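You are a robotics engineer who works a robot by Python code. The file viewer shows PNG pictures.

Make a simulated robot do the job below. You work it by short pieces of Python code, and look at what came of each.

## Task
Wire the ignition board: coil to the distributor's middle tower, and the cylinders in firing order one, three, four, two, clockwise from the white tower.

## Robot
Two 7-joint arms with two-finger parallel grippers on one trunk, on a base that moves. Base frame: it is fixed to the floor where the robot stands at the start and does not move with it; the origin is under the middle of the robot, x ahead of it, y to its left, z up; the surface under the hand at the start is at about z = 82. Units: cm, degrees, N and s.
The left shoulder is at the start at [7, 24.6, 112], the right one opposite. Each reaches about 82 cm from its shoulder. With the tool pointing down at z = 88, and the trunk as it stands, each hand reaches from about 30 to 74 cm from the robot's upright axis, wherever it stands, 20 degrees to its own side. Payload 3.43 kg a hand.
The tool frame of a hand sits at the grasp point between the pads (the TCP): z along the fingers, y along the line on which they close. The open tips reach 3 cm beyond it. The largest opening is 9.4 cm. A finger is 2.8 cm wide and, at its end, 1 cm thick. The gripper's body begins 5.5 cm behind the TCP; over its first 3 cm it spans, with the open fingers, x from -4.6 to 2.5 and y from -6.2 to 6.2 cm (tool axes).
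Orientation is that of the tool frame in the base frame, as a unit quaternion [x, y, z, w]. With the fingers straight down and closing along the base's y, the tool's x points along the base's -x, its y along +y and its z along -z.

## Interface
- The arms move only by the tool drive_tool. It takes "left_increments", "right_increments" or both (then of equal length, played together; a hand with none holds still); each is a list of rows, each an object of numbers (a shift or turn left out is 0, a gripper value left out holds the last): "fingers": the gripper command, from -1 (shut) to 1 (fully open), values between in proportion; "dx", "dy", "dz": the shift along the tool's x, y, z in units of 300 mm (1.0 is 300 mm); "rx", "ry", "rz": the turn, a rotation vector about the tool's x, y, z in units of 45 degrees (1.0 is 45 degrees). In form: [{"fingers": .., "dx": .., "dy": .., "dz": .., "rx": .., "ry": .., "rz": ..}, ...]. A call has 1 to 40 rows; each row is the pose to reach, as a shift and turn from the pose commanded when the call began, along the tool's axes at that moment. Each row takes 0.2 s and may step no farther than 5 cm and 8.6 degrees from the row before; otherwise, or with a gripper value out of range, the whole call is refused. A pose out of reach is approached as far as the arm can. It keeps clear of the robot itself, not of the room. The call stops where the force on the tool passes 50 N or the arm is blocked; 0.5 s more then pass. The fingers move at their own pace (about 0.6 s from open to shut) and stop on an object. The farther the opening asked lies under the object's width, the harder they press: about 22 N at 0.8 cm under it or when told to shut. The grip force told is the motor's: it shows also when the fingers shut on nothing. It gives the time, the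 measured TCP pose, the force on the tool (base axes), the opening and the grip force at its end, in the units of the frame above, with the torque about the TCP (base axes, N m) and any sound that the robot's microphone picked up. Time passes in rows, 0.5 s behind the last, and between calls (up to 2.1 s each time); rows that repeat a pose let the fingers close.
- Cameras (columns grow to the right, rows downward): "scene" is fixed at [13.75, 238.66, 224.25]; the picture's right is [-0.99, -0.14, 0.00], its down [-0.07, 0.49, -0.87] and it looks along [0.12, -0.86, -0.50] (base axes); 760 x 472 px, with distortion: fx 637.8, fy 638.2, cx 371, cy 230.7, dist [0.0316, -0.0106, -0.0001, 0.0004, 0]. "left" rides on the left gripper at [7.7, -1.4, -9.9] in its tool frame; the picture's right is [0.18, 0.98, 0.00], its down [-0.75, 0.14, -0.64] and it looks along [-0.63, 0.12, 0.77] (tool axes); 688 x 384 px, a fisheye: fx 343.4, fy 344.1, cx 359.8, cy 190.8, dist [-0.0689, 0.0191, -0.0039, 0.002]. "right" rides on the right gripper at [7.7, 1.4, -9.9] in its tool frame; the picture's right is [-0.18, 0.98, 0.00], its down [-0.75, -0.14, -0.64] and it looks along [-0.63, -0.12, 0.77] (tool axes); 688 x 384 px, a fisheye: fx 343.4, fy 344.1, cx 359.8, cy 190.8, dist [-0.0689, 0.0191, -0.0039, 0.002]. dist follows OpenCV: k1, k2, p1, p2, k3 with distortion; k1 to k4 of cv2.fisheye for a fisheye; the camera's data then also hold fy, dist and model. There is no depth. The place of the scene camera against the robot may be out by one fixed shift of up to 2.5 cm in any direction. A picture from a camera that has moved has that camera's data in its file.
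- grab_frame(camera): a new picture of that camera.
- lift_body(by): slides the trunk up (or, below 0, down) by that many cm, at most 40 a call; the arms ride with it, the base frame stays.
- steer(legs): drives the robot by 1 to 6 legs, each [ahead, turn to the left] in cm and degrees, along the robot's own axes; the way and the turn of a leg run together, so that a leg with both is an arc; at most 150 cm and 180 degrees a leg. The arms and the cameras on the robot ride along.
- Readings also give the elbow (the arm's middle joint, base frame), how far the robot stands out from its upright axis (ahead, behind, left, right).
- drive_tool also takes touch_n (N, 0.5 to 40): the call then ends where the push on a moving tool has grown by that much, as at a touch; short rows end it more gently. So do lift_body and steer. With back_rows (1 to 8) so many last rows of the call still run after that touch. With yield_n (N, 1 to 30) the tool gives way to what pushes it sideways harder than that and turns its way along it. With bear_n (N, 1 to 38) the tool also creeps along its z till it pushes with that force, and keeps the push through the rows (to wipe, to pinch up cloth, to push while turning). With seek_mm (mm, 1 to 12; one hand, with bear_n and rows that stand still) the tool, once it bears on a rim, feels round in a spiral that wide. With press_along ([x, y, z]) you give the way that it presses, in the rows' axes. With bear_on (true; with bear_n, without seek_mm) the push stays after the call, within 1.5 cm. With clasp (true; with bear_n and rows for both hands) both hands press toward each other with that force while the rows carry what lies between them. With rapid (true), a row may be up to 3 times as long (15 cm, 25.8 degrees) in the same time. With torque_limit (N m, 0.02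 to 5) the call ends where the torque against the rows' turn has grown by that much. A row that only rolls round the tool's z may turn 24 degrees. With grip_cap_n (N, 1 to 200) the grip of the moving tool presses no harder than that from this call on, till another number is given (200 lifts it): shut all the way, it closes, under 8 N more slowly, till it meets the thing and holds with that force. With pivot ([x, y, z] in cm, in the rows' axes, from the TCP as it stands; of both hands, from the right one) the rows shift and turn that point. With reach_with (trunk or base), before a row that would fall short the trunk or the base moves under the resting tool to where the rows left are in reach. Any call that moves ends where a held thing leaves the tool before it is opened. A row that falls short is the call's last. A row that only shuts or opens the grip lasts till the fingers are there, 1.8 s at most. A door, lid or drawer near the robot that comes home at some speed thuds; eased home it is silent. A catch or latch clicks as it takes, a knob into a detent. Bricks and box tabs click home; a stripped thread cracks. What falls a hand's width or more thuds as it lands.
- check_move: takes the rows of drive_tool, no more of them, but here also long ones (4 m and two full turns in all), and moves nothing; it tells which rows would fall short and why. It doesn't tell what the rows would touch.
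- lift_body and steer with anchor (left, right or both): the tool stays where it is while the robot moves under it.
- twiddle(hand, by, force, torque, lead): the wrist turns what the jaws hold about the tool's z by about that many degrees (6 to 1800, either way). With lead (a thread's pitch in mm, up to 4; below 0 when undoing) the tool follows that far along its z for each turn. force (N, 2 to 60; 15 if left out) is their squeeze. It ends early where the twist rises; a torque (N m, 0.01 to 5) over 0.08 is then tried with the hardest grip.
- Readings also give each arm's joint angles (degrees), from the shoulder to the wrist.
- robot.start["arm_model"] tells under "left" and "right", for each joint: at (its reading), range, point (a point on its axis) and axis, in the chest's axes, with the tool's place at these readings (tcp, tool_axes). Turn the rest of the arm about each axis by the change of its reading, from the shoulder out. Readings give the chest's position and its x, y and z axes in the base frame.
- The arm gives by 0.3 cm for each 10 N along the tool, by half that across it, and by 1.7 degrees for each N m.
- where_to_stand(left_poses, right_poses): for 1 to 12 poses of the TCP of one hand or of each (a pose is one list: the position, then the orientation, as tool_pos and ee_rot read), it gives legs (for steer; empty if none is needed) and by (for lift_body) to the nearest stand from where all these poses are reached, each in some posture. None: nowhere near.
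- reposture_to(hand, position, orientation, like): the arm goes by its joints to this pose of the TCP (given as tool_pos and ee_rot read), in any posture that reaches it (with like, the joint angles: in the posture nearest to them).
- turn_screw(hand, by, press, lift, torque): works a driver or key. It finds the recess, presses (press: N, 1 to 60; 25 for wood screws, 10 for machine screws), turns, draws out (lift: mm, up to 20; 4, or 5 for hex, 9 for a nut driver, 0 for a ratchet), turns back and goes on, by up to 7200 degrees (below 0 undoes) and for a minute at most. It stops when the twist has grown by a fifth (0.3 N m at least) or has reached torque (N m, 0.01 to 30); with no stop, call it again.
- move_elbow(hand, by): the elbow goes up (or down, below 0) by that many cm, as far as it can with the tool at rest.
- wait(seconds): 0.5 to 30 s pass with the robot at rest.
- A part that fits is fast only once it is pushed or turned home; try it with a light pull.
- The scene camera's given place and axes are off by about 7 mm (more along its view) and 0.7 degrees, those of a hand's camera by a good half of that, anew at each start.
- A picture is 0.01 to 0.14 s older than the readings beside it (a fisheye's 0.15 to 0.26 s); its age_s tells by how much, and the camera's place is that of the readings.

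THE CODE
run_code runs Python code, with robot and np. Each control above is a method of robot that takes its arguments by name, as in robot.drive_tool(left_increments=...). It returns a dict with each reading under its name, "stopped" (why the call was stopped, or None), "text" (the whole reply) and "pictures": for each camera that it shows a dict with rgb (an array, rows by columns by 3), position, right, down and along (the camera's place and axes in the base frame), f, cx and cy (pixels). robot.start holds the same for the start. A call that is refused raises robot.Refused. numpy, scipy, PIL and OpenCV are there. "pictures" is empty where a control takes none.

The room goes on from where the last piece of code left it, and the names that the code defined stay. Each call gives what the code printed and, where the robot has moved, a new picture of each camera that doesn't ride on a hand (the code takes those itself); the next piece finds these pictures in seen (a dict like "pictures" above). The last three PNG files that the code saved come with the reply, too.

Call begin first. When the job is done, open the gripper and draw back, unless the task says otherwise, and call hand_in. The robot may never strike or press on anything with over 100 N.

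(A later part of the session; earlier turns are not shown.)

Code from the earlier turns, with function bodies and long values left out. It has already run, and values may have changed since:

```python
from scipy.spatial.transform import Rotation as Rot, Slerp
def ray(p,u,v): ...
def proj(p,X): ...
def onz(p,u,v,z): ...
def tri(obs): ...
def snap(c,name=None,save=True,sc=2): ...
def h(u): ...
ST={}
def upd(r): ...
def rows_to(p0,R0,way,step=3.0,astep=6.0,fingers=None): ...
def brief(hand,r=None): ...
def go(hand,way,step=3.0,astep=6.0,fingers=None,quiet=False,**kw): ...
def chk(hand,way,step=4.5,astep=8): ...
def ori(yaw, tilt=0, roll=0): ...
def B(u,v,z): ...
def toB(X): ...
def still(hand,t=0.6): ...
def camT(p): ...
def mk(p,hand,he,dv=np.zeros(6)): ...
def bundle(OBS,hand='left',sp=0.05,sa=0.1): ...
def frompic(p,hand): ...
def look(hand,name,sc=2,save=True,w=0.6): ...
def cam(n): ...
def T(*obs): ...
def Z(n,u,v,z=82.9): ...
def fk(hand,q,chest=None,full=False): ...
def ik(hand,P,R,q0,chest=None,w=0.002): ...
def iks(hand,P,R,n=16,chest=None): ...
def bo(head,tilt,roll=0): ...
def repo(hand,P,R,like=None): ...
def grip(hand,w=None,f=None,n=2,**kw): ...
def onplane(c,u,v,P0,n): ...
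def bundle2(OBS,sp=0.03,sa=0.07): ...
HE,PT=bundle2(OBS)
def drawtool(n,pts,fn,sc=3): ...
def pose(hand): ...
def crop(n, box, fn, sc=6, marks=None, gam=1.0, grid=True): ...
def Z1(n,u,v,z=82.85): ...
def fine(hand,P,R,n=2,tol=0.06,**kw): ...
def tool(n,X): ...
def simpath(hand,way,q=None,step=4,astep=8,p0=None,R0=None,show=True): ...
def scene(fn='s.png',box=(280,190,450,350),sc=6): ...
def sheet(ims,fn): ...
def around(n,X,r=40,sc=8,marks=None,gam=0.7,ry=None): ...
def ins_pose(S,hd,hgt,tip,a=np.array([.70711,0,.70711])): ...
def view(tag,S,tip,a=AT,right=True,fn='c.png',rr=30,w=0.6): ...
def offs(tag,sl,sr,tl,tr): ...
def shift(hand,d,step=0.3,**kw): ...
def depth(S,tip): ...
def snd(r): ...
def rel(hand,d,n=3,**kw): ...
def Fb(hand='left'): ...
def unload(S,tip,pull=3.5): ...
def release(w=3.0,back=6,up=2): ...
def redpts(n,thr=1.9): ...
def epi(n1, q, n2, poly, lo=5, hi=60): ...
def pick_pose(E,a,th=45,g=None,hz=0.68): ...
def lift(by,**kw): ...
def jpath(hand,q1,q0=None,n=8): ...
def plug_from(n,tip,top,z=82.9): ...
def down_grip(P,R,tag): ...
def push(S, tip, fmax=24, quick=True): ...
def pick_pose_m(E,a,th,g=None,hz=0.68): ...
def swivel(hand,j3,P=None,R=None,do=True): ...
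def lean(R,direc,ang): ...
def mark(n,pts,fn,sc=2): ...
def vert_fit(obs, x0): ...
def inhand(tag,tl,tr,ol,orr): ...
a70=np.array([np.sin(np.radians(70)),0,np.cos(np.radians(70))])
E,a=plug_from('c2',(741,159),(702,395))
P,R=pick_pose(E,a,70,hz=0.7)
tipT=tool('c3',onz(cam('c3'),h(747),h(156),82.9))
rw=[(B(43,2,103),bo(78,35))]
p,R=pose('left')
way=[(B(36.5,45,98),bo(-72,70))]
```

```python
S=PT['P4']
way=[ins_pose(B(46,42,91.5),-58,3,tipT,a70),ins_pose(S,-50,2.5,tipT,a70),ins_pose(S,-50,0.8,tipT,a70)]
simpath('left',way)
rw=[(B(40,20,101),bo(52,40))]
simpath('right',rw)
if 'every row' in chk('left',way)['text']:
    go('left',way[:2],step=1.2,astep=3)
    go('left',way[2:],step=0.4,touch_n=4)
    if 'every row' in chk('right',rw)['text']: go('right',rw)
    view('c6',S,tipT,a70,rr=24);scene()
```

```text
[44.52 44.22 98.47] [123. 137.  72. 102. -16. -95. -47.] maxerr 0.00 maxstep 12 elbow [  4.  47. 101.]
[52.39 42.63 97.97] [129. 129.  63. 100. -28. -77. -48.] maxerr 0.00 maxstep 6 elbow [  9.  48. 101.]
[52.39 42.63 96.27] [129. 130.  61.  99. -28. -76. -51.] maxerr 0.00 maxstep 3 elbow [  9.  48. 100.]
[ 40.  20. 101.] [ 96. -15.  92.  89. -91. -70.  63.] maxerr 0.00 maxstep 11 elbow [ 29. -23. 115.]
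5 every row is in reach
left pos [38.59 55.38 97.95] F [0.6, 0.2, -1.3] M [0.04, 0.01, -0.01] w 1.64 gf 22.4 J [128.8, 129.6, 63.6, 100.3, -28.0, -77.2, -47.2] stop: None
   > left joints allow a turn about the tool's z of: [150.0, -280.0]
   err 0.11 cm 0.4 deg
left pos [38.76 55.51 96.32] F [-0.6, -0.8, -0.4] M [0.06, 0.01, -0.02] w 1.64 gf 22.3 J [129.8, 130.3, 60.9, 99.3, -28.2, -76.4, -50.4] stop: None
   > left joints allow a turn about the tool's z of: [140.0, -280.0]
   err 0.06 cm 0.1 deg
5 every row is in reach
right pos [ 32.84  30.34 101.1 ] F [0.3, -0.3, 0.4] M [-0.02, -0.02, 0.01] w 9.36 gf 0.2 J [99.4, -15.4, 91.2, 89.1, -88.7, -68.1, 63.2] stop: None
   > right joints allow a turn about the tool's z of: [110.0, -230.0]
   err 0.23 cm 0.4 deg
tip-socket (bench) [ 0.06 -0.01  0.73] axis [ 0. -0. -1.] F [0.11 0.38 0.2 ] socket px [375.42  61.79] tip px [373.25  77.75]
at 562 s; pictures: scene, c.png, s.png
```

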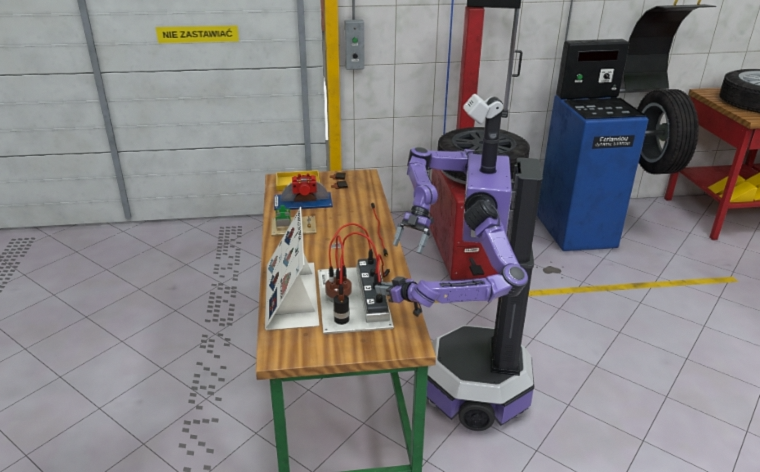

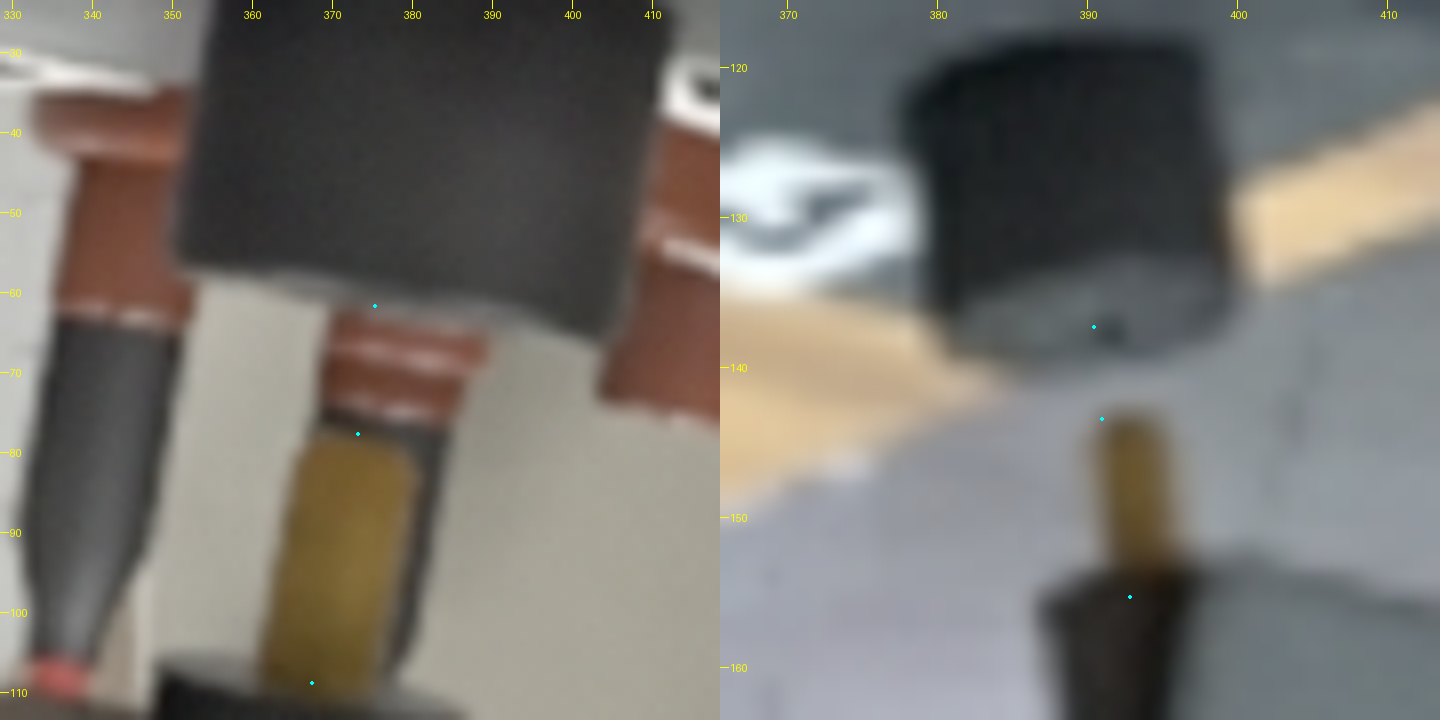

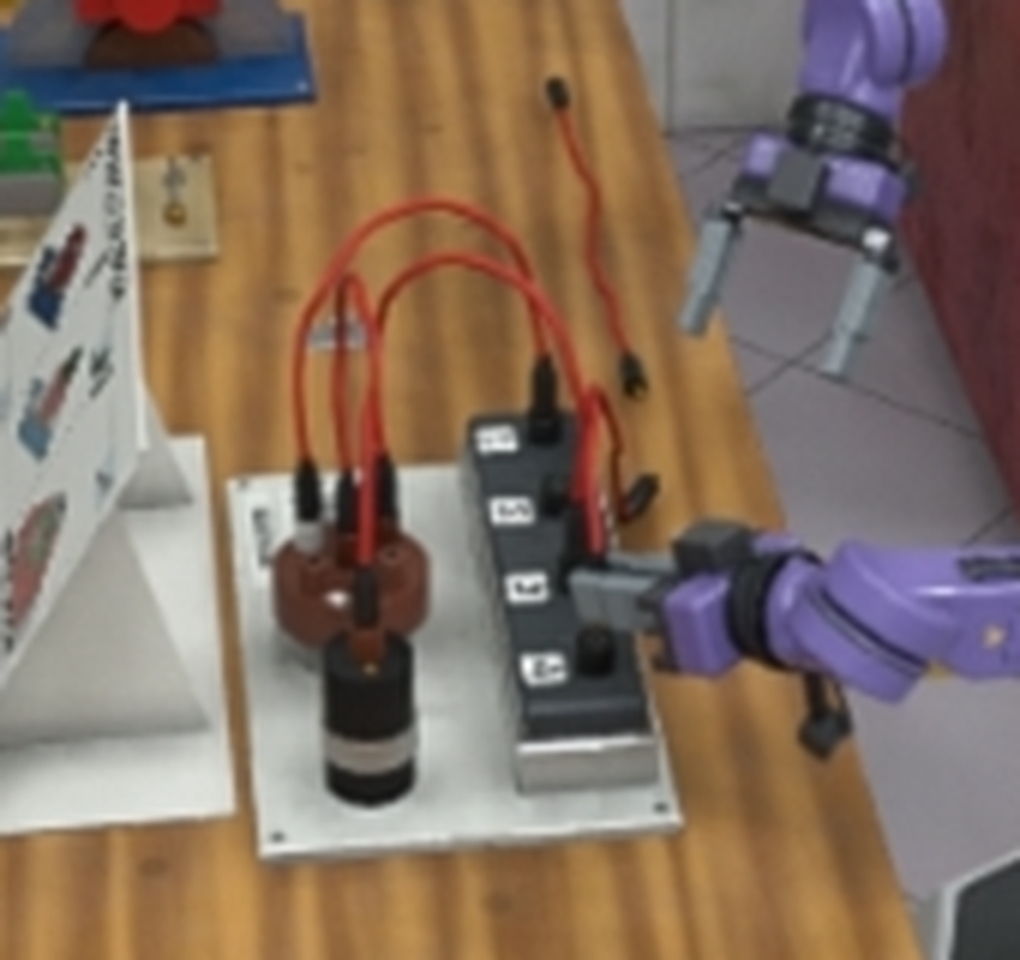

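```python
d=offs('c6',(378.2,61.5),(389.9,136.7),(374.2,77.5),(392.7,143.0))
shift('left',[d[0],d[1],-0.3])
view('c7',S,tipT,a70,rr=24)
```

```text
socket [54.27 40.68 91.42] tip [54.09 40.8  92.2 ] socket-tip [ 0.17 -0.12 -0.78] [array([-0.1, -0.9]), array([0. , 0.3])] [array([-0. , -0.2]), array([0. , 0.1])]
left pos [38.89 55.39 95.94] F [0.1, 0.5, 0.1] M [0.04, -0.01, -0.02] w 1.64 gf 21.9 J [130.0, 129.9, 60.6, 99.2, -28.4, -75.9, -50.5] stop: None
   > left joints allow a turn about the tool's z of: [140.0, -280.0]
   err 0.07 cm 0.1 deg
tip-socket (bench) [ 0.25 -0.19  0.46] axis [ 0.  0. -1.] F [ 0.18  0.99 -1.4 ] socket px [374.22  67.55] tip px [373.25  77.75]
at 566 s; pictures: scene, c.png
```

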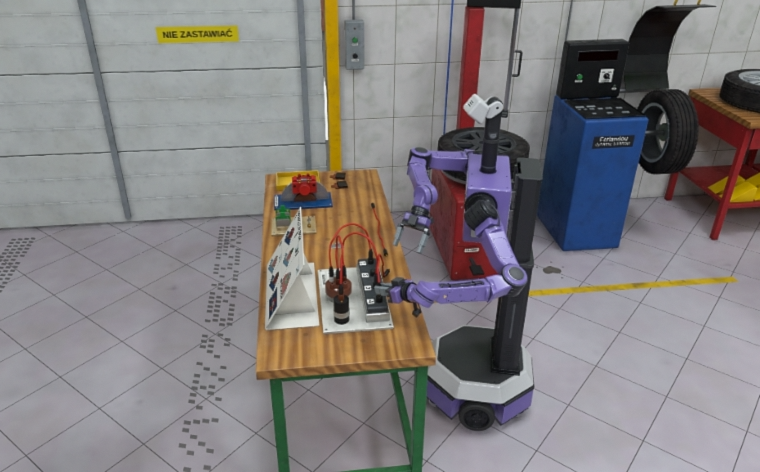

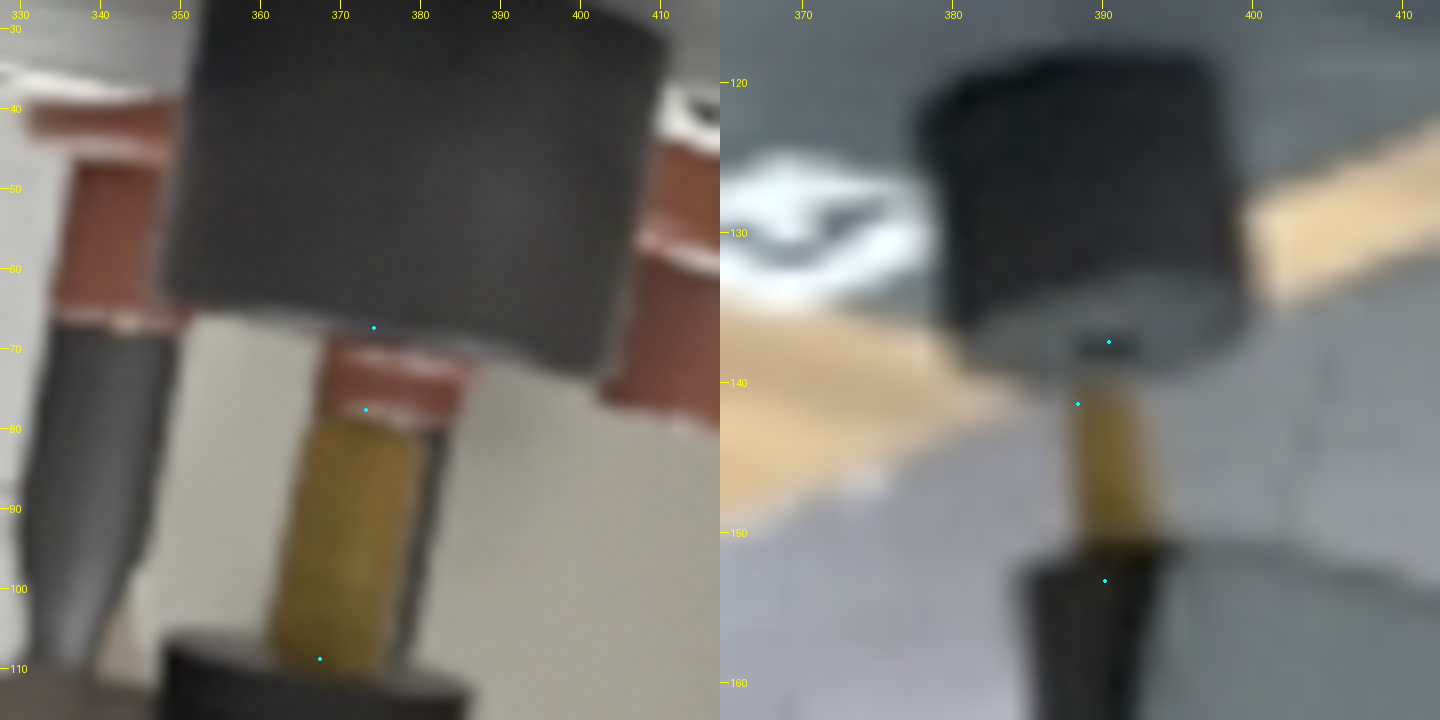

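```python
ok=push(S,tipT);print(ok,depth(S,tipT),Fb())
```

```text
left pos [38.76 55.46 95.34] F [-0.3, -0.1, 0.0] M [-0.01, -0.01, -0.01] w 1.64 gf 22.3 J [130.1, 130.1, 59.9, 98.8, -28.3, -75.8, -51.3] stop: stopped in row 11 (left hand): the force on the tool changed by as much as was asked; the commanded pose now lies on the row's line, as far along as the tool got
   > left joints allow a turn about the tool's z of: [140.0, -280.0]
   > stopped in row 11 (left hand): the force on the tool changed by as much as was asked; the commanded pose now lies on the row's line, as far along as the tool got
   err 1.35 cm 0.0 deg
guard [ 0.18 -0.02 -0.1 ] [-0.32 -0.01  0.  ]
stopped on the rim
False [ 0.18 -0.02 -0.1 ] [-0.32 -0.01  0.  ]
at 570 s; pictures: scene
```

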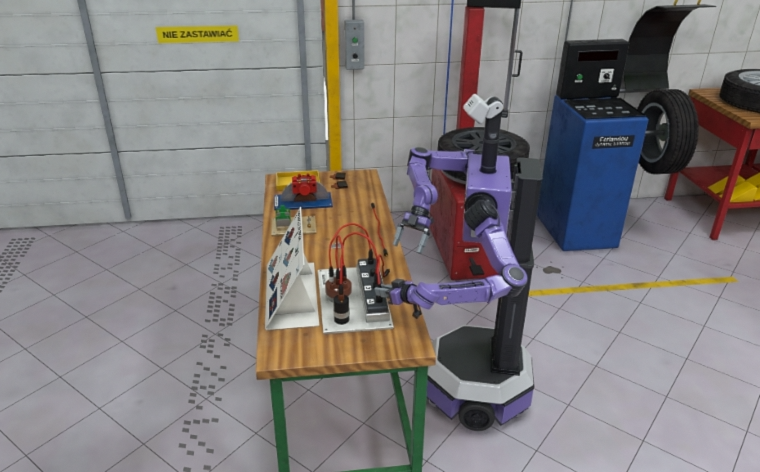

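```python
view('c8',S,tipT,a70,rr=24)
```

```text
tip-socket (bench) [ 0.19 -0.04 -0.11] axis [ 0.  0. -1.] F [-0.2   1.83  0.4 ] socket px [370.44  79.74] tip px [373.25  77.75]
at 571 s; pictures: scene, c.png
```

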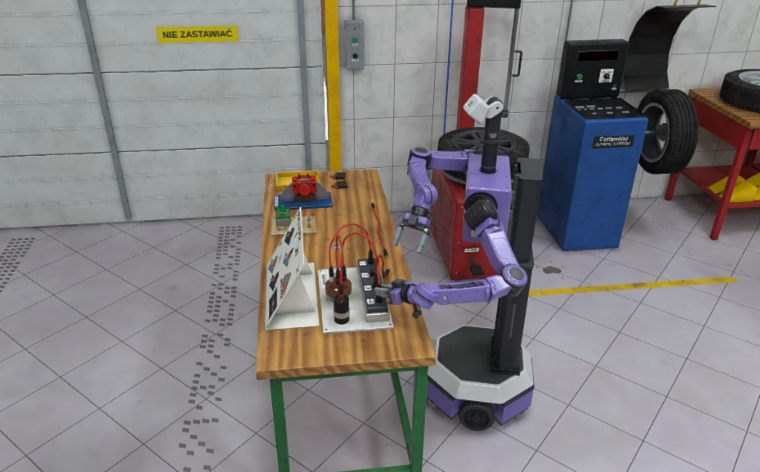

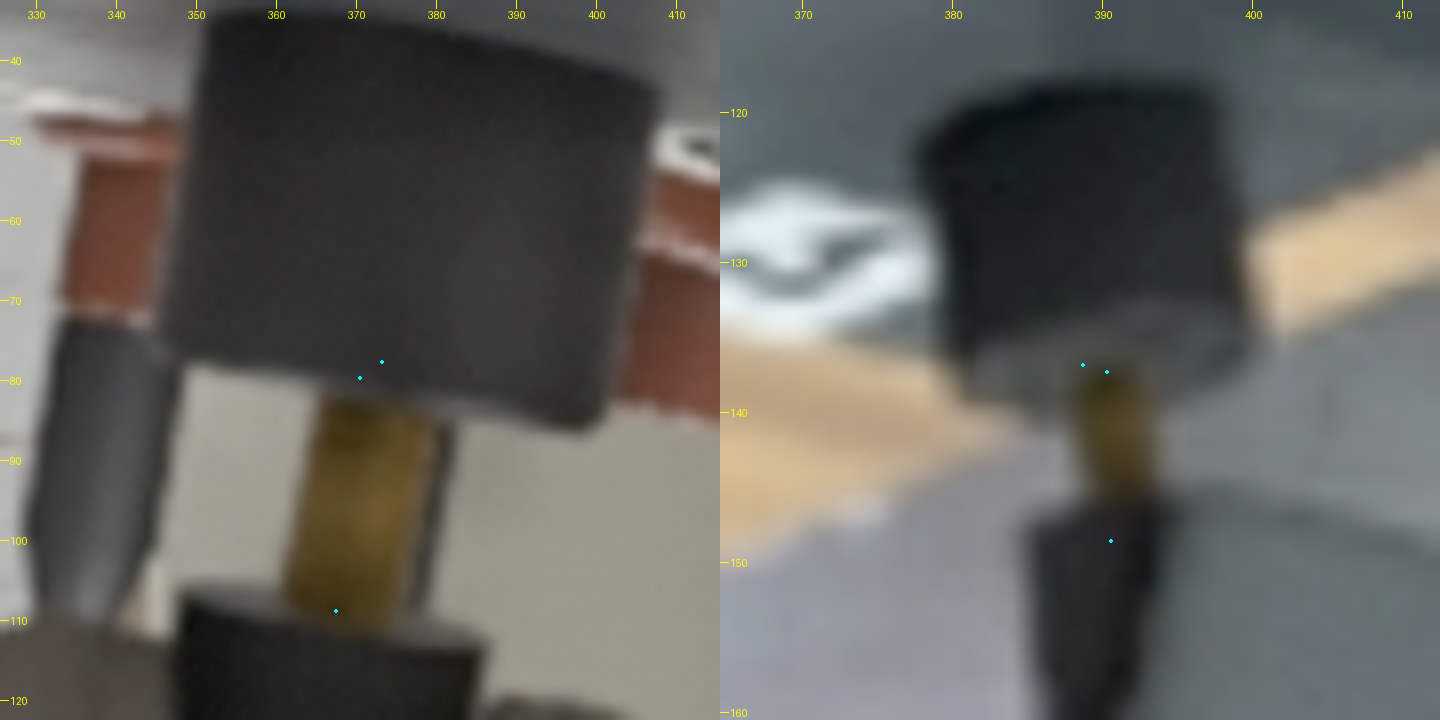

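```python
for i in range(3):
    r=rel('left',[0,0,-0.15]);print(depth(S,tipT),Fb(),snd(r))
    if Fb()[2]>5: break
if Fb()[2]<5:
    ok=push(S,tipT);print(ok,depth(S,tipT),Fb())
```

```text
[ 0.12 -0.02 -0.19] [-0.1   0.76  2.  ] []
[ 0.08 -0.08 -0.29] [-2.78 -0.97  2.5 ] []
[ 0.14 -0.05 -0.46] [0.54 1.51 3.6 ] []
left pos [38.87 55.52 94.59] F [0.1, 0.2, 0.9] M [-0.04, -0.03, -0.05] w 1.64 gf 21.6 J [130.4, 130.5, 58.8, 98.4, -28.1, -75.3, -52.8] stop: stopped in row 11 (left hand): the force on the tool changed by as much as was asked; the commanded pose now lies on the row's line, as far along as the tool got
   > left joints allow a turn about the tool's z of: [140.0, -280.0]
   > stopped in row 11 (left hand): the force on the tool changed by as much as was asked; the commanded pose now lies on the row's line, as far along as the tool got
   err 1.42 cm 0.2 deg
guard [ 0.15 -0.05 -0.93] [0.15 0.16 0.9 ]
   [ 0.06 -0.07 -0.81] [0.43 1.13 7.3 ] []
   [ 0.04 -0.19 -0.93] [ 1.07  3.02 11.5 ] []
   [ 0.11 -0.18 -0.94] [-1.37  1.75 12.3 ] []
   [ 0.27 -0.2  -1.21] [1.28 0.47 8.4 ] ['heard: snap']
  home [ 0.25 -0.2  -1.38] [ 1.17  0.08 12.3 ] []
True [ 0.25 -0.2  -1.38] [ 1.17  0.08 12.3 ]
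at 580 s; pictures: scene
```

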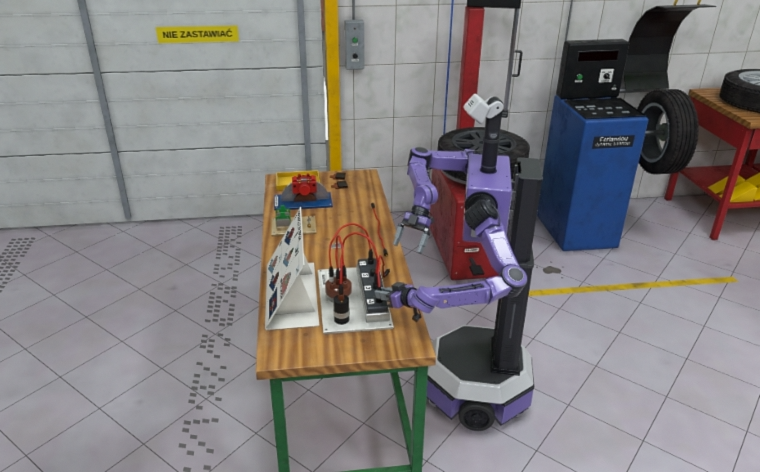

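```python
r=rel('left',[0,0,-0.25]);print(depth(S,tipT),Fb(),snd(r))
unload(S,tipT)
view('c9',S,tipT,a70,rr=24)
p,R=pose('left');z=R.apply([0,0,1])
r=chk('left',[(p-z*3,R),(p-z*6+[0,0,3],R)])
```

```text
[ 0.22 -0.08 -1.44] [ 0.89  0.58 17.4 ] []
   [ 0.17 -0.13 -1.32] [-0.23 -1.18  6.8 ] []
   [ 0.1  -0.14 -1.39] [-1.   -0.96 -2.7 ] []
pull [ 0.11 -0.02 -1.33] [-0.63 -1.48 -5.9 ]
rest [ 0.19 -0.03 -1.24] [ 3.01 -0.03  1.6 ] []
tip-socket (bench) [ 0.18 -0.04 -1.24] axis [ 0.   -0.01 -1.  ] F [-0.55 -0.47  2.6 ] socket px [365.88 104.59] tip px [373.25  77.75]
3 every row is in reach
at 585 s; pictures: scene, c.png
```

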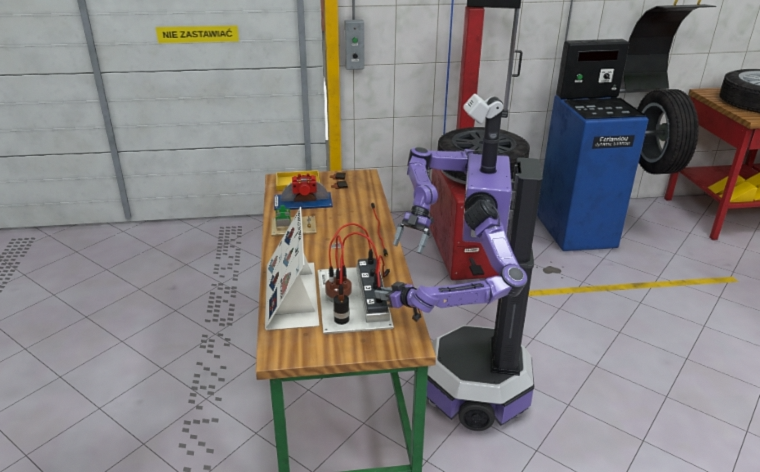

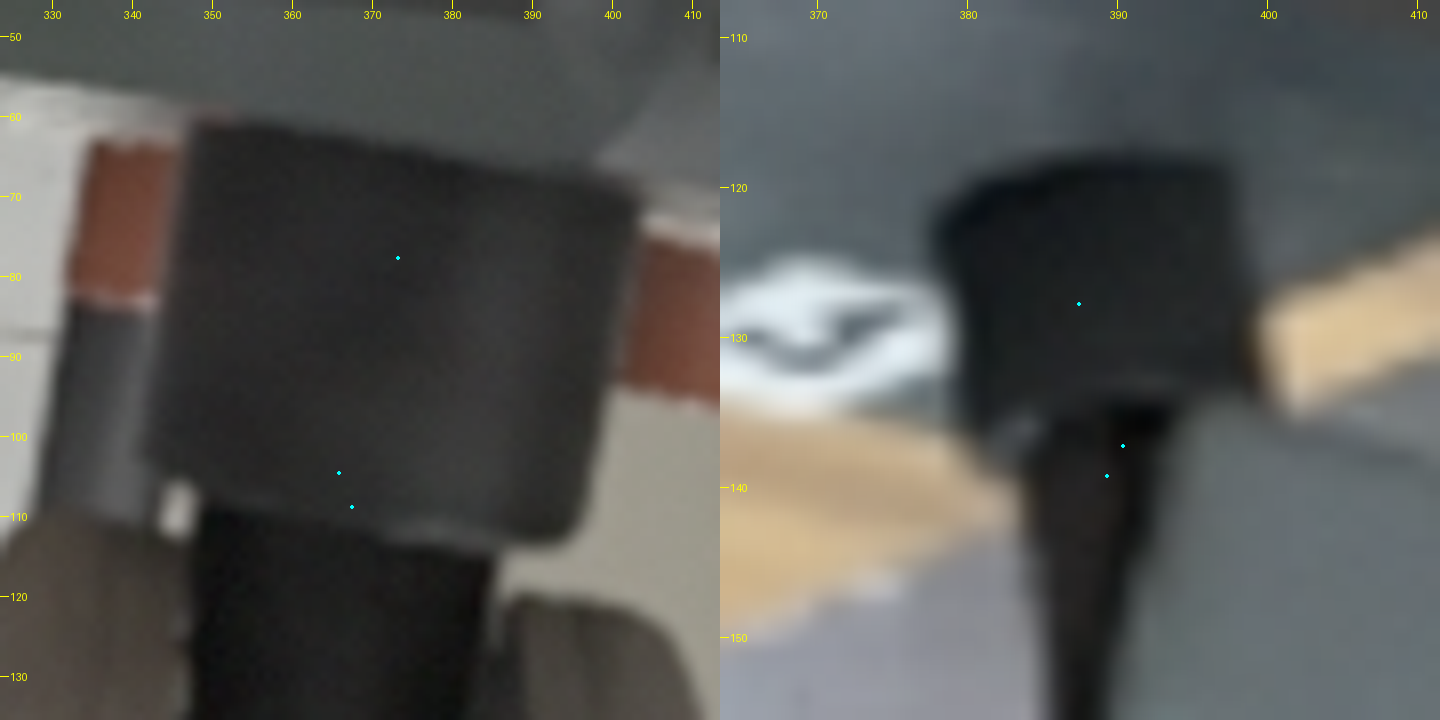

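```python
release(3.2,6,3)
lw=[(B(42,42,101),bo(-68,45))]
rw=[(B(40,12,100),bo(58,25))]
simpath('left',lw);simpath('right',rw)
if 'every row' in chk('right',rw)['text']: go('right',rw)
if 'every row' in chk('left',lw)['text']: go('left',lw)
look('left','d1');look('right','d1r',w=0);scene()
```

```text
left pos [38.8  55.48 94.09] F [0.1, -0.5, -0.4] M [0.01, 0.06, 0.0] w 3.15 gf 0.0 J [130.4, 130.3, 58.0, 97.7, -27.5, -75.3, -53.8] stop: None
   > left joints allow a turn about the tool's z of: [140.0, -270.0]
left pos [34.26 58.68 99.  ] F [0.1, -0.5, 1.0] M [-0.01, -0.03, 0.03] w 3.15 gf 0.0 J [123.9, 131.8, 71.2, 96.3, -20.1, -86.5, -47.6] stop: None
   > left joints allow a turn about the tool's z of: [150.0, -270.0]
   err 0.20 cm 0.1 deg
[ 42.  42. 101.] [ 107.  131.   88.  111.  -20. -107.  -33.] maxerr 0.00 maxstep 5 elbow [  5.  49. 106.]
[ 40.  12. 100.] [ 99.  -6.  92.  92. -68. -81.  50.] maxerr 0.00 maxstep 7 elbow [ 29. -28. 116.]
2 every row is in reach
right pos [35.25 22.6  99.94] F [-0.1, -0.5, 0.9] M [0.01, -0.02, -0.03] w 9.36 gf 0.1 J [99.7, -5.8, 92.4, 92.2, -67.7, -80.3, 49.0] stop: None
   > right joints allow a turn about the tool's z of: [150.0, -230.0]
   err 0.12 cm 0.6 deg
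4 every row is in reach
left pos [ 28.69  52.05 100.99] F [0.3, -0.5, 0.5] M [0.05, 0.01, 0.02] w 3.15 gf 0.0 J [106.5, 130.7, 88.9, 111.0, -19.8, -106.9, -33.4] stop: None
   > left joints allow a turn about the tool's z of: [190.0, -270.0]
   err 0.11 cm 0.2 deg
at 593 s; pictures: scene, d1.png, d1r.png, s.png
```

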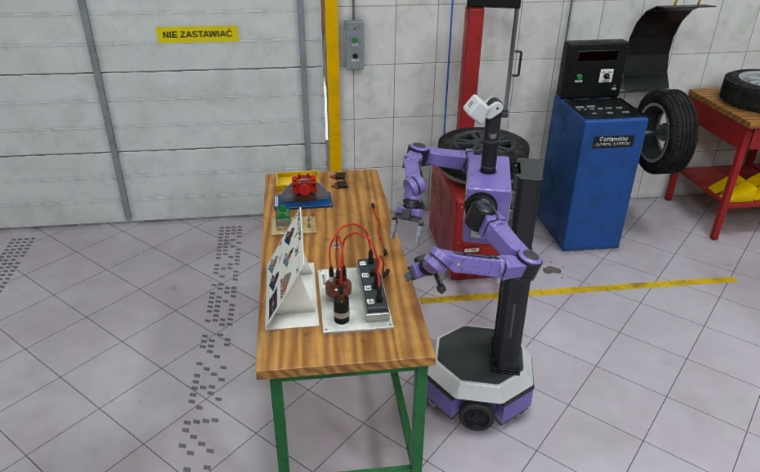

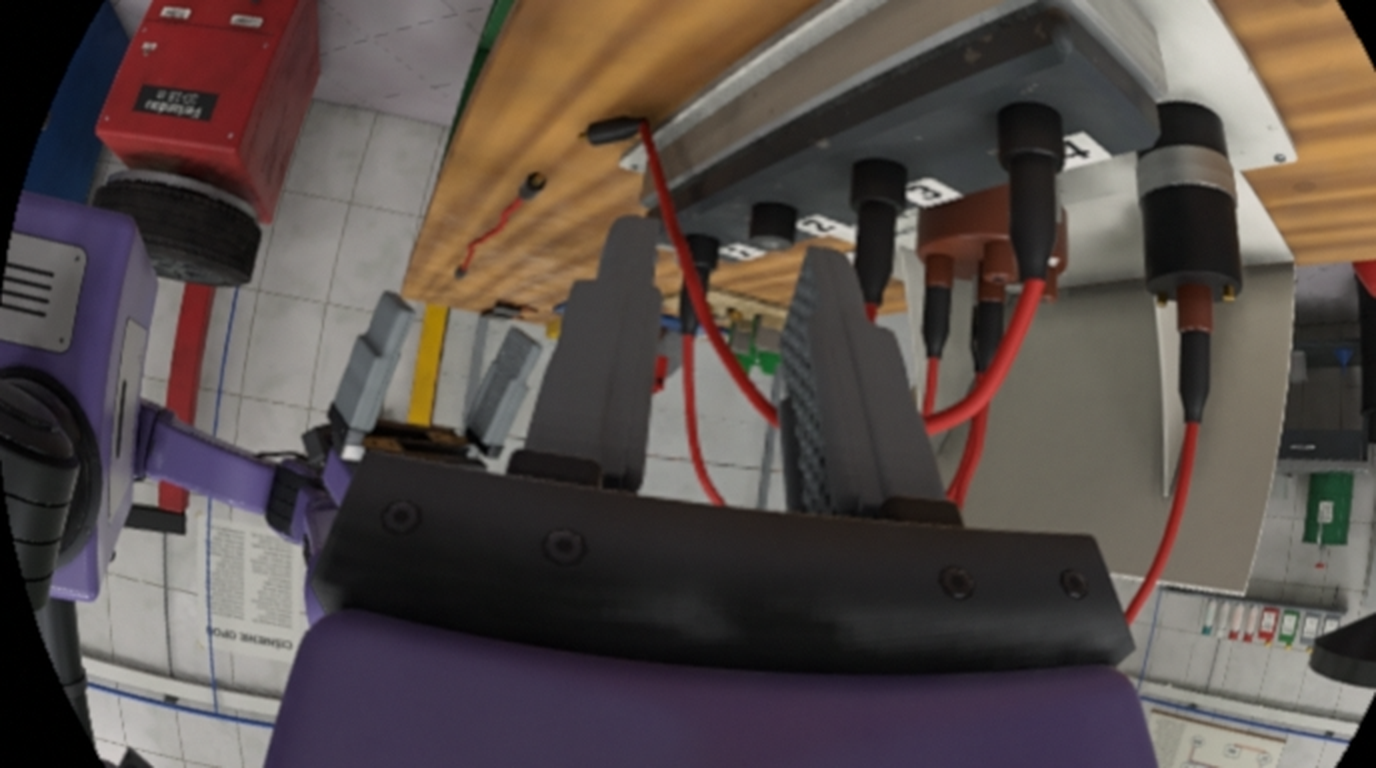

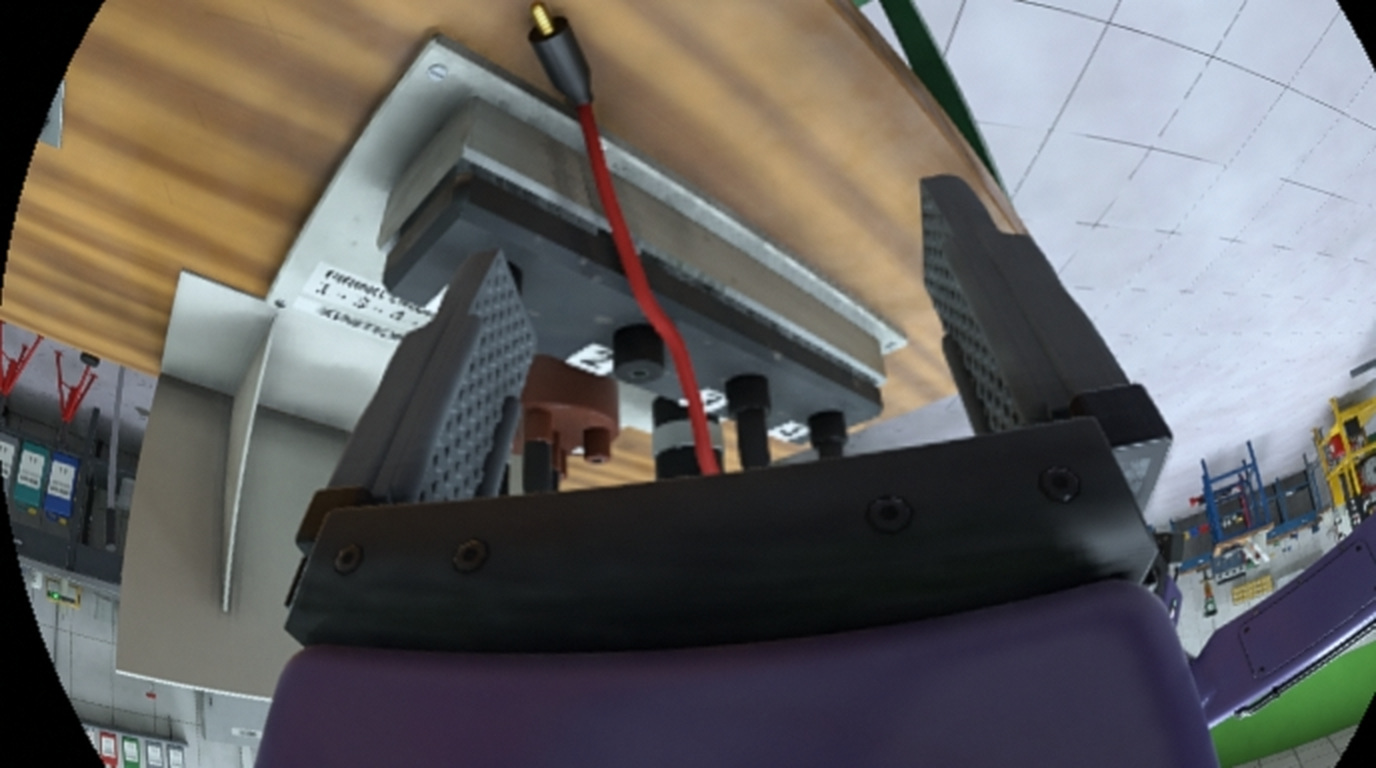

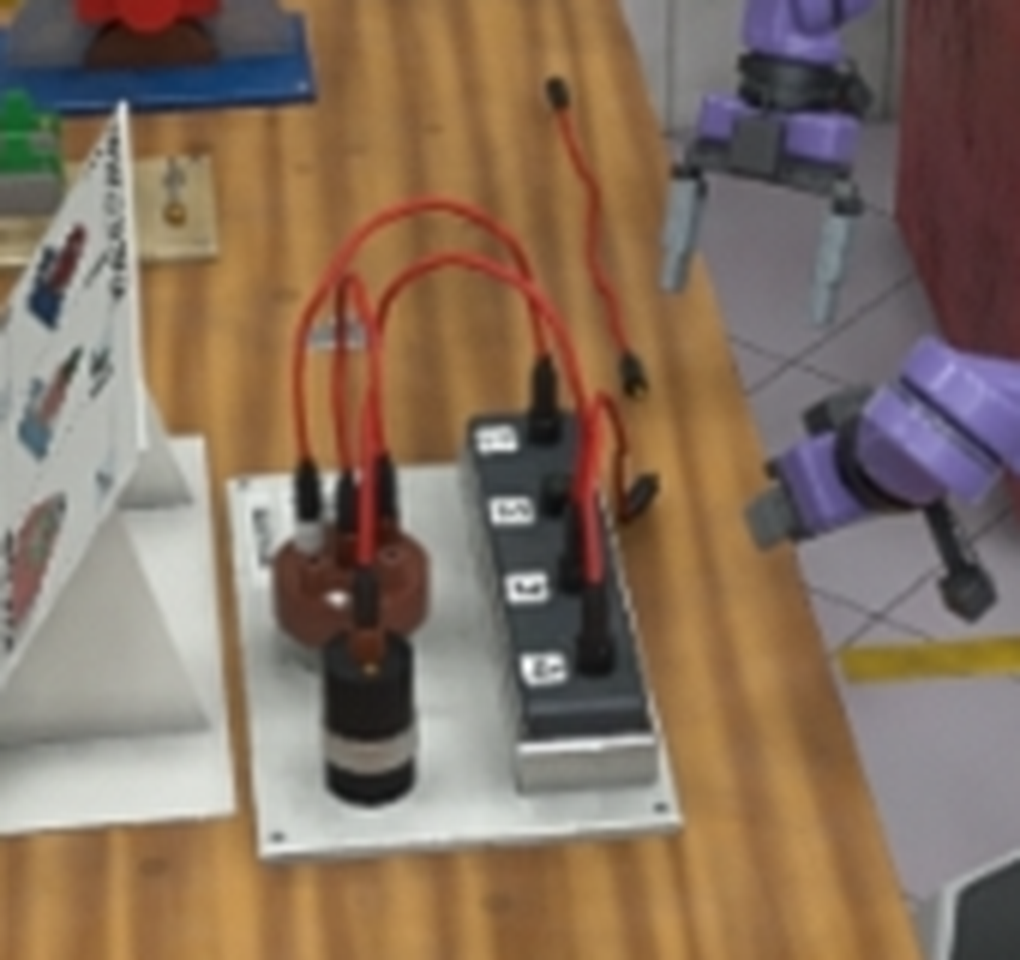

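```python
def curve3d(na,pa,nb,pb,n=400):
    pb=np.array(pb,float);s=np.r_[0,np.cumsum(np.linalg.norm(np.diff(pb,axis=0),axis=1))]
    t=np.linspace(0,s[-1],n);qb=np.c_[np.interp(t,s,pb[:,0]),np.interp(t,s,pb[:,1])]
    out=[]
    for (u,v) in pa:
        best=None
        def res(q):
            X,r=tri([(cam(na),h(u),h(v)),(cam(nb),h(q[0]),h(q[1]))]);return X,sum(np.linalg.norm(x) for x in r)
        idx=list(range(0,n,20))+[n-1];e=[res(qb[i])[1] for i in idx];i0=idx[int(np.argmin(e))]
        idx=list(range(max(0,i0-20),min(n,i0+21),2));e=[res(qb[i])[1] for i in idx];i1=idx[int(np.argmin(e))]
        X,er=res(qb[i1]);out.append(X);print((u,v),toB(X),'%.1f'%er)
    return np.array(out)
print(T(('d1',643,124),('d1r',584,103)))
print(T(('d1',580,135),('d1r',536,4)))
pl=[(645,128),(653,165),(665,205),(679,245),(692,283),(705,318),(725,355),(750,392),(778,418)]
pr=[(584,104),(592,140),(603,180),(616,220),(630,260),(645,297),(668,332),(686,372),(700,425),(710,474)]
Cc=curve3d('d1r',pr,'d1',pl)
```

```text
(array([48.6 , 15.44, 83.02]), [array([0.2, 0.2]), array([ 0.2, -0.3])])
(array([45.84, 10.49, 82.78]), [array([0.2, 0.2]), array([ 0.3, -0.4])])
(584, 104) [48.69 15.43 83.18] 1.6
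(592, 140) [48.92 16.25 84.68] 0.4
(603, 180) [49.16 17.12 86.45] 0.4
(616, 220) [49.38 18.09 87.97] 0.4
(630, 260) [49.59 19.06 89.49] 0.4
(645, 297) [49.78 20.02 90.87] 0.4
(668, 332) [49.73 21.24 92.08] 0.0
(686, 372) [49.88 22.33 93.54] 0.2
(700, 425) [50.33 23.46 95.48] 0.1
(710, 474) [50.92 24.53 97.28] 0.0
at 593 s; pictures: none, as the robot has not moved
```

```python
Gc=B(49.77,20.2,91.1)
c=B(0.08,0.6,0.8);c/=np.linalg.norm(c)
z=bo(25,40).apply([0,0,1]);y=np.cross(c,z);y/=np.linalg.norm(y);x=np.cross(y,z)
Rg=Rot.from_matrix(np.array([x,y,z]).T);print(toB(x),toB(y),toB(z))
Pg=Gc-1.8*z
rw=[(Pg-5*z,Rg)]
q=simpath('right',rw+[(Pg,Rg)])
cT=Rg.inv().apply(c);print(cT)
for hd in (30,45,60):
    Pq,Rq=ins_pose(B(45,20,102),hd,0,np.array([0,0,1.8]),-cT)
    simpath('right',[(Pq,Rq)],q=q,p0=Pg,R0=Rg)
if 'every row' in chk('right',rw)['text']:
    go('right',rw,fingers=2.8/4.7-1,step=2,astep=4)
    look('left','d2');look('right','d2r',w=0)
    print(proj(cam('d2r'),Gc)*2,proj(cam('d2'),Gc)*2)
```

```text
[-0.34 -0.77 -0.53] [-0.74  0.57 -0.36] [ 0.58  0.27 -0.77]
[45.81 18.35 96.31] [  89.  -21.   90.   79. -102.  -84.   56.] maxerr 0.14 maxstep 16 elbow [ 29. -20. 111.]
[48.72 19.71 92.48] [  80.  -21.   90.   74. -113.  -77.   48.] maxerr 1.54 maxstep 5 elbow [ 28. -20. 107.]
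[-0.92 -0.   -0.4 ]
[ 43.57  19.18 102.72] [  77.  -15.   95.   97. -138.  -85.   95.] maxerr 0.56 maxstep 8 elbow [ 28. -23. 105.]
[ 43.83  18.83 102.72] [  73.   -8.   99.   99. -136.  -66.   72.] maxerr 0.00 maxstep 7 elbow [ 28. -26. 103.]
[ 44.18  18.57 102.72] [  72.   -4.  102.   97. -122.  -51.   44.] maxerr 0.00 maxstep 7 elbow [ 28. -28. 103.]
3 every row is in reach
right pos [39.07 30.5  96.51] F [-1.0, 0.3, 0.6] M [0.01, 0.01, 0.01] w 2.77 gf 0.1 J [102.2, -22.4, 81.9, 78.2, -93.6, -72.6, 56.8] stop: None
   > right joints allow a turn about the tool's z of: [110.0, -100.0]
   err 0.32 cm 0.3 deg
[717.05 182.46] [671.8  227.33]
at 595 s; pictures: scene, d2.png, d2r.png
```

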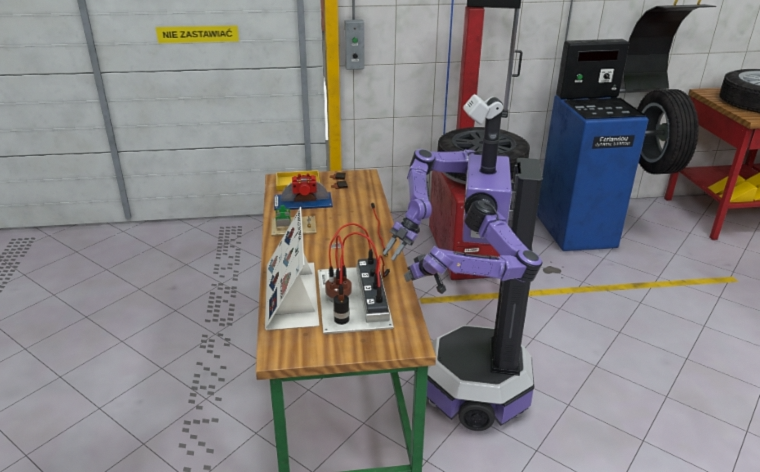

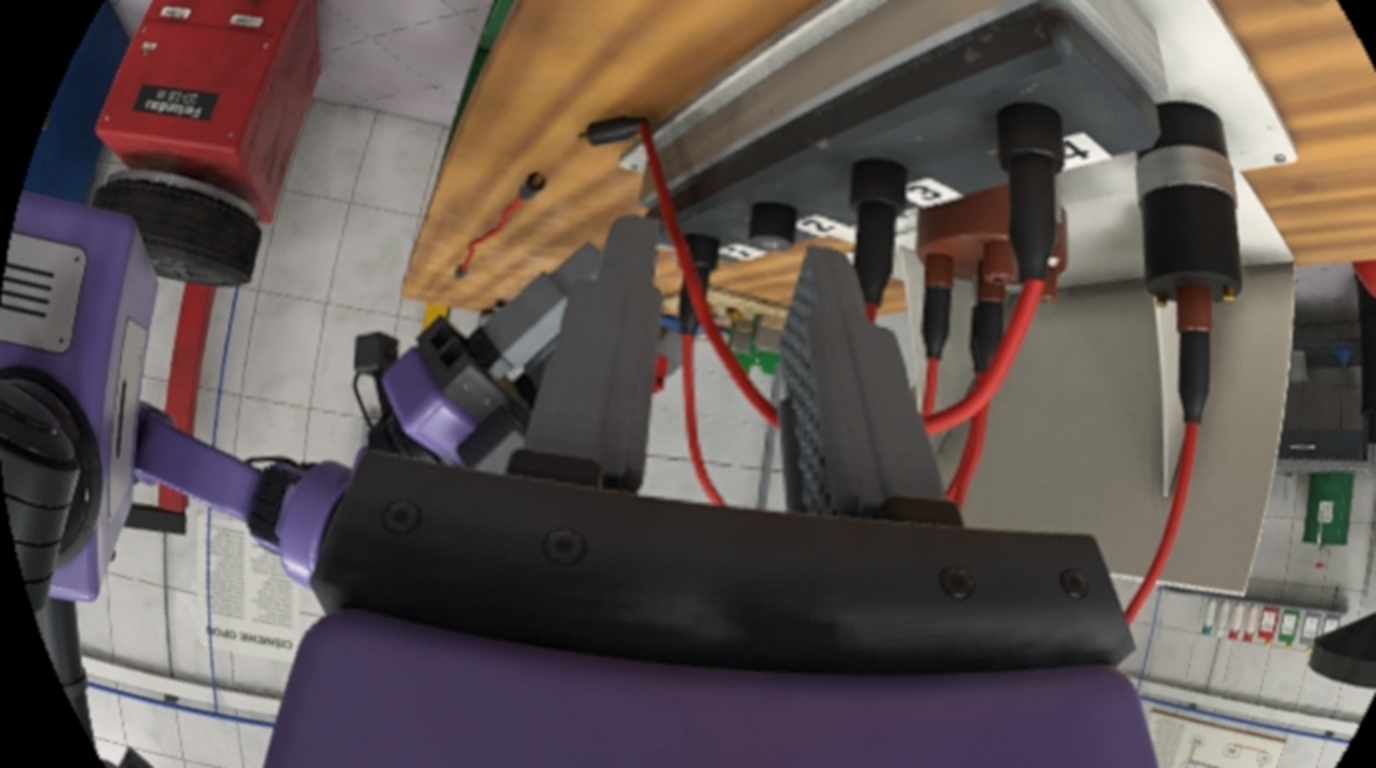

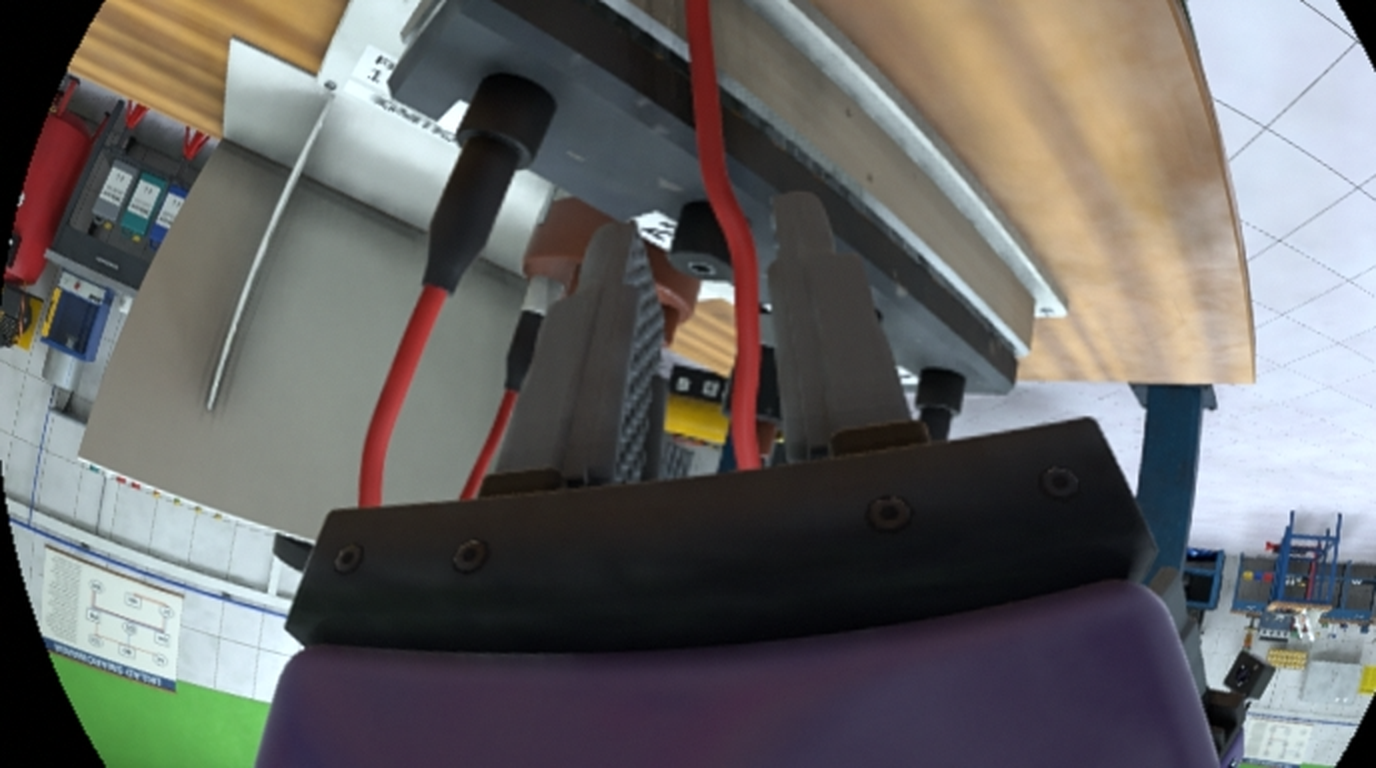

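```python
r=chk('right',[(Pg-2.5*z,Rg),(Pg,Rg)])
q0=np.array(ST['right_joint angles'])
for ang in (0,10,20):
  for tl in (0,10):
    R2=Rot.from_rotvec(c*np.radians(ang))*Rg*Rot.from_euler('y',-tl,degrees=True)
    z2=R2.apply([0,0,1]);P2=Gc-1.8*z2
    q,e=ik('right',P2,R2,q0)
    pts=[(1.35,-1.3,3.05),(1.35,-2.3,3.05),(-1.35,-2.3,3.05),(1.35,2.3,3.05)]
    print(ang,tl,toB(z2),q.round(0),'%.2f'%e,[toB(P2+R2.apply(p)).round(1) for p in pts])
print(ST['chest position'])
```

```text
2 right hand would fall short: row 1, 2 (row 1: joint 2 at its end (1 is at the shoulder); short by 0.3 cm and 0.0 degrees; no clear posture reaches the last pose from here; it does with the tool turned by [2.0, 13.0, 8.0] degrees about the base axes; with reach_with the robot looks for a place from which the rows are in reach)
0 0 [ 0.58  0.27 -0.77] [  80.  -21.   90.   74. -113.  -77.   48.] 1.53 [array([51. , 18.8, 89.9]), array([51.7, 18.2, 90.2]), array([52.7, 20.3, 91.7]), array([48.3, 20.8, 88.6])]
0 10 [ 0.63  0.4  -0.66] [  92.  -21.   78.   77. -115.  -60.   57.] 0.00 [array([51.2, 19. , 89.8]), array([51.9, 18.4, 90.2]), array([52.6, 20.3, 92. ]), array([48.5, 21.1, 88.6])]
10 0 [ 0.46  0.36 -0.82] [  83.  -21.   90.   70. -101.  -71.   35.] 0.94 [array([51. , 18.9, 89.7]), array([51.9, 18.5, 90. ]), array([52.7, 20.7, 91.4]), array([48. , 20.6, 88.8])]
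10 10 [ 0.5   0.49 -0.71] [  92.  -18.   79.   75. -103.  -52.   39.] 0.00 [array([51.2, 19.2, 89.7]), array([52.1, 18.7, 89.9]), array([52.6, 20.7, 91.7]), array([48.2, 20.9, 88.7])]
20 0 [ 0.31  0.42 -0.85] [ 85. -21.  90.  65. -87. -67.  19.] 0.85 [array([51.1, 19.1, 89.6]), array([52. , 18.8, 89.8]), array([52.6, 21.1, 91.1]), array([47.7, 20.4, 89. ])]
20 10 [ 0.35  0.56 -0.75] [ 86. -17.  86.  70. -90. -54.  17.] 0.00 [array([51.2, 19.4, 89.5]), array([52.1, 19.1, 89.7]), array([52.6, 21.1, 91.4]), array([47.9, 20.7, 88.9])]
[-0.01, 0.12, 111.2]
at 595 s; pictures: scene
```

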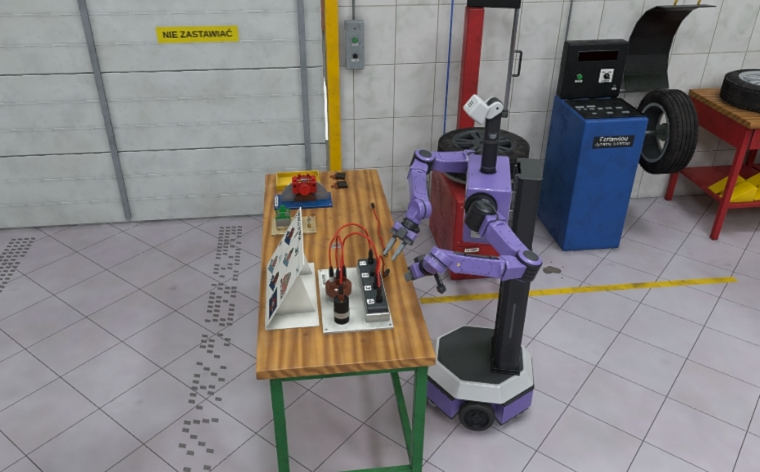

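```python
Gc2=Gc+0.25*c
R2=Rg*Rot.from_euler('y',-12,degrees=True);z2=R2.apply([0,0,1]);P2=Gc2-1.8*z2
rw=[(P2-3.5*z2,R2),(P2,R2)]
if 'every row' in chk('right',rw)['text']:
    go('right',rw[:1],step=0.8,astep=3)
    go('right',rw[1:],step=0.5,touch_n=3)
    look('left','d3');look('right','d3r',w=0)
```

```text
3 every row is in reach
right pos [39.58 30.16 94.66] F [0.2, -0.3, -0.6] M [0.01, 0.02, 0.0] w 2.77 gf 0.1 J [98.3, -16.8, 77.5, 86.6, -115.2, -60.4, 64.6] stop: None
   > right joints allow a turn about the tool's z of: [130.0, -80.0]
   err 0.10 cm 0.3 deg
right pos [41.26 32.32 92.32] F [0.4, -0.5, -0.6] M [0.01, 0.03, 0.03] w 2.77 gf 0.0 J [94.3, -21.4, 75.5, 77.2, -116.9, -56.3, 60.2] stop: None
   > right joints allow a turn about the tool's z of: [130.0, -30.0]
   err 0.12 cm 0.3 deg
at 599 s; pictures: scene, d3.png, d3r.png
```

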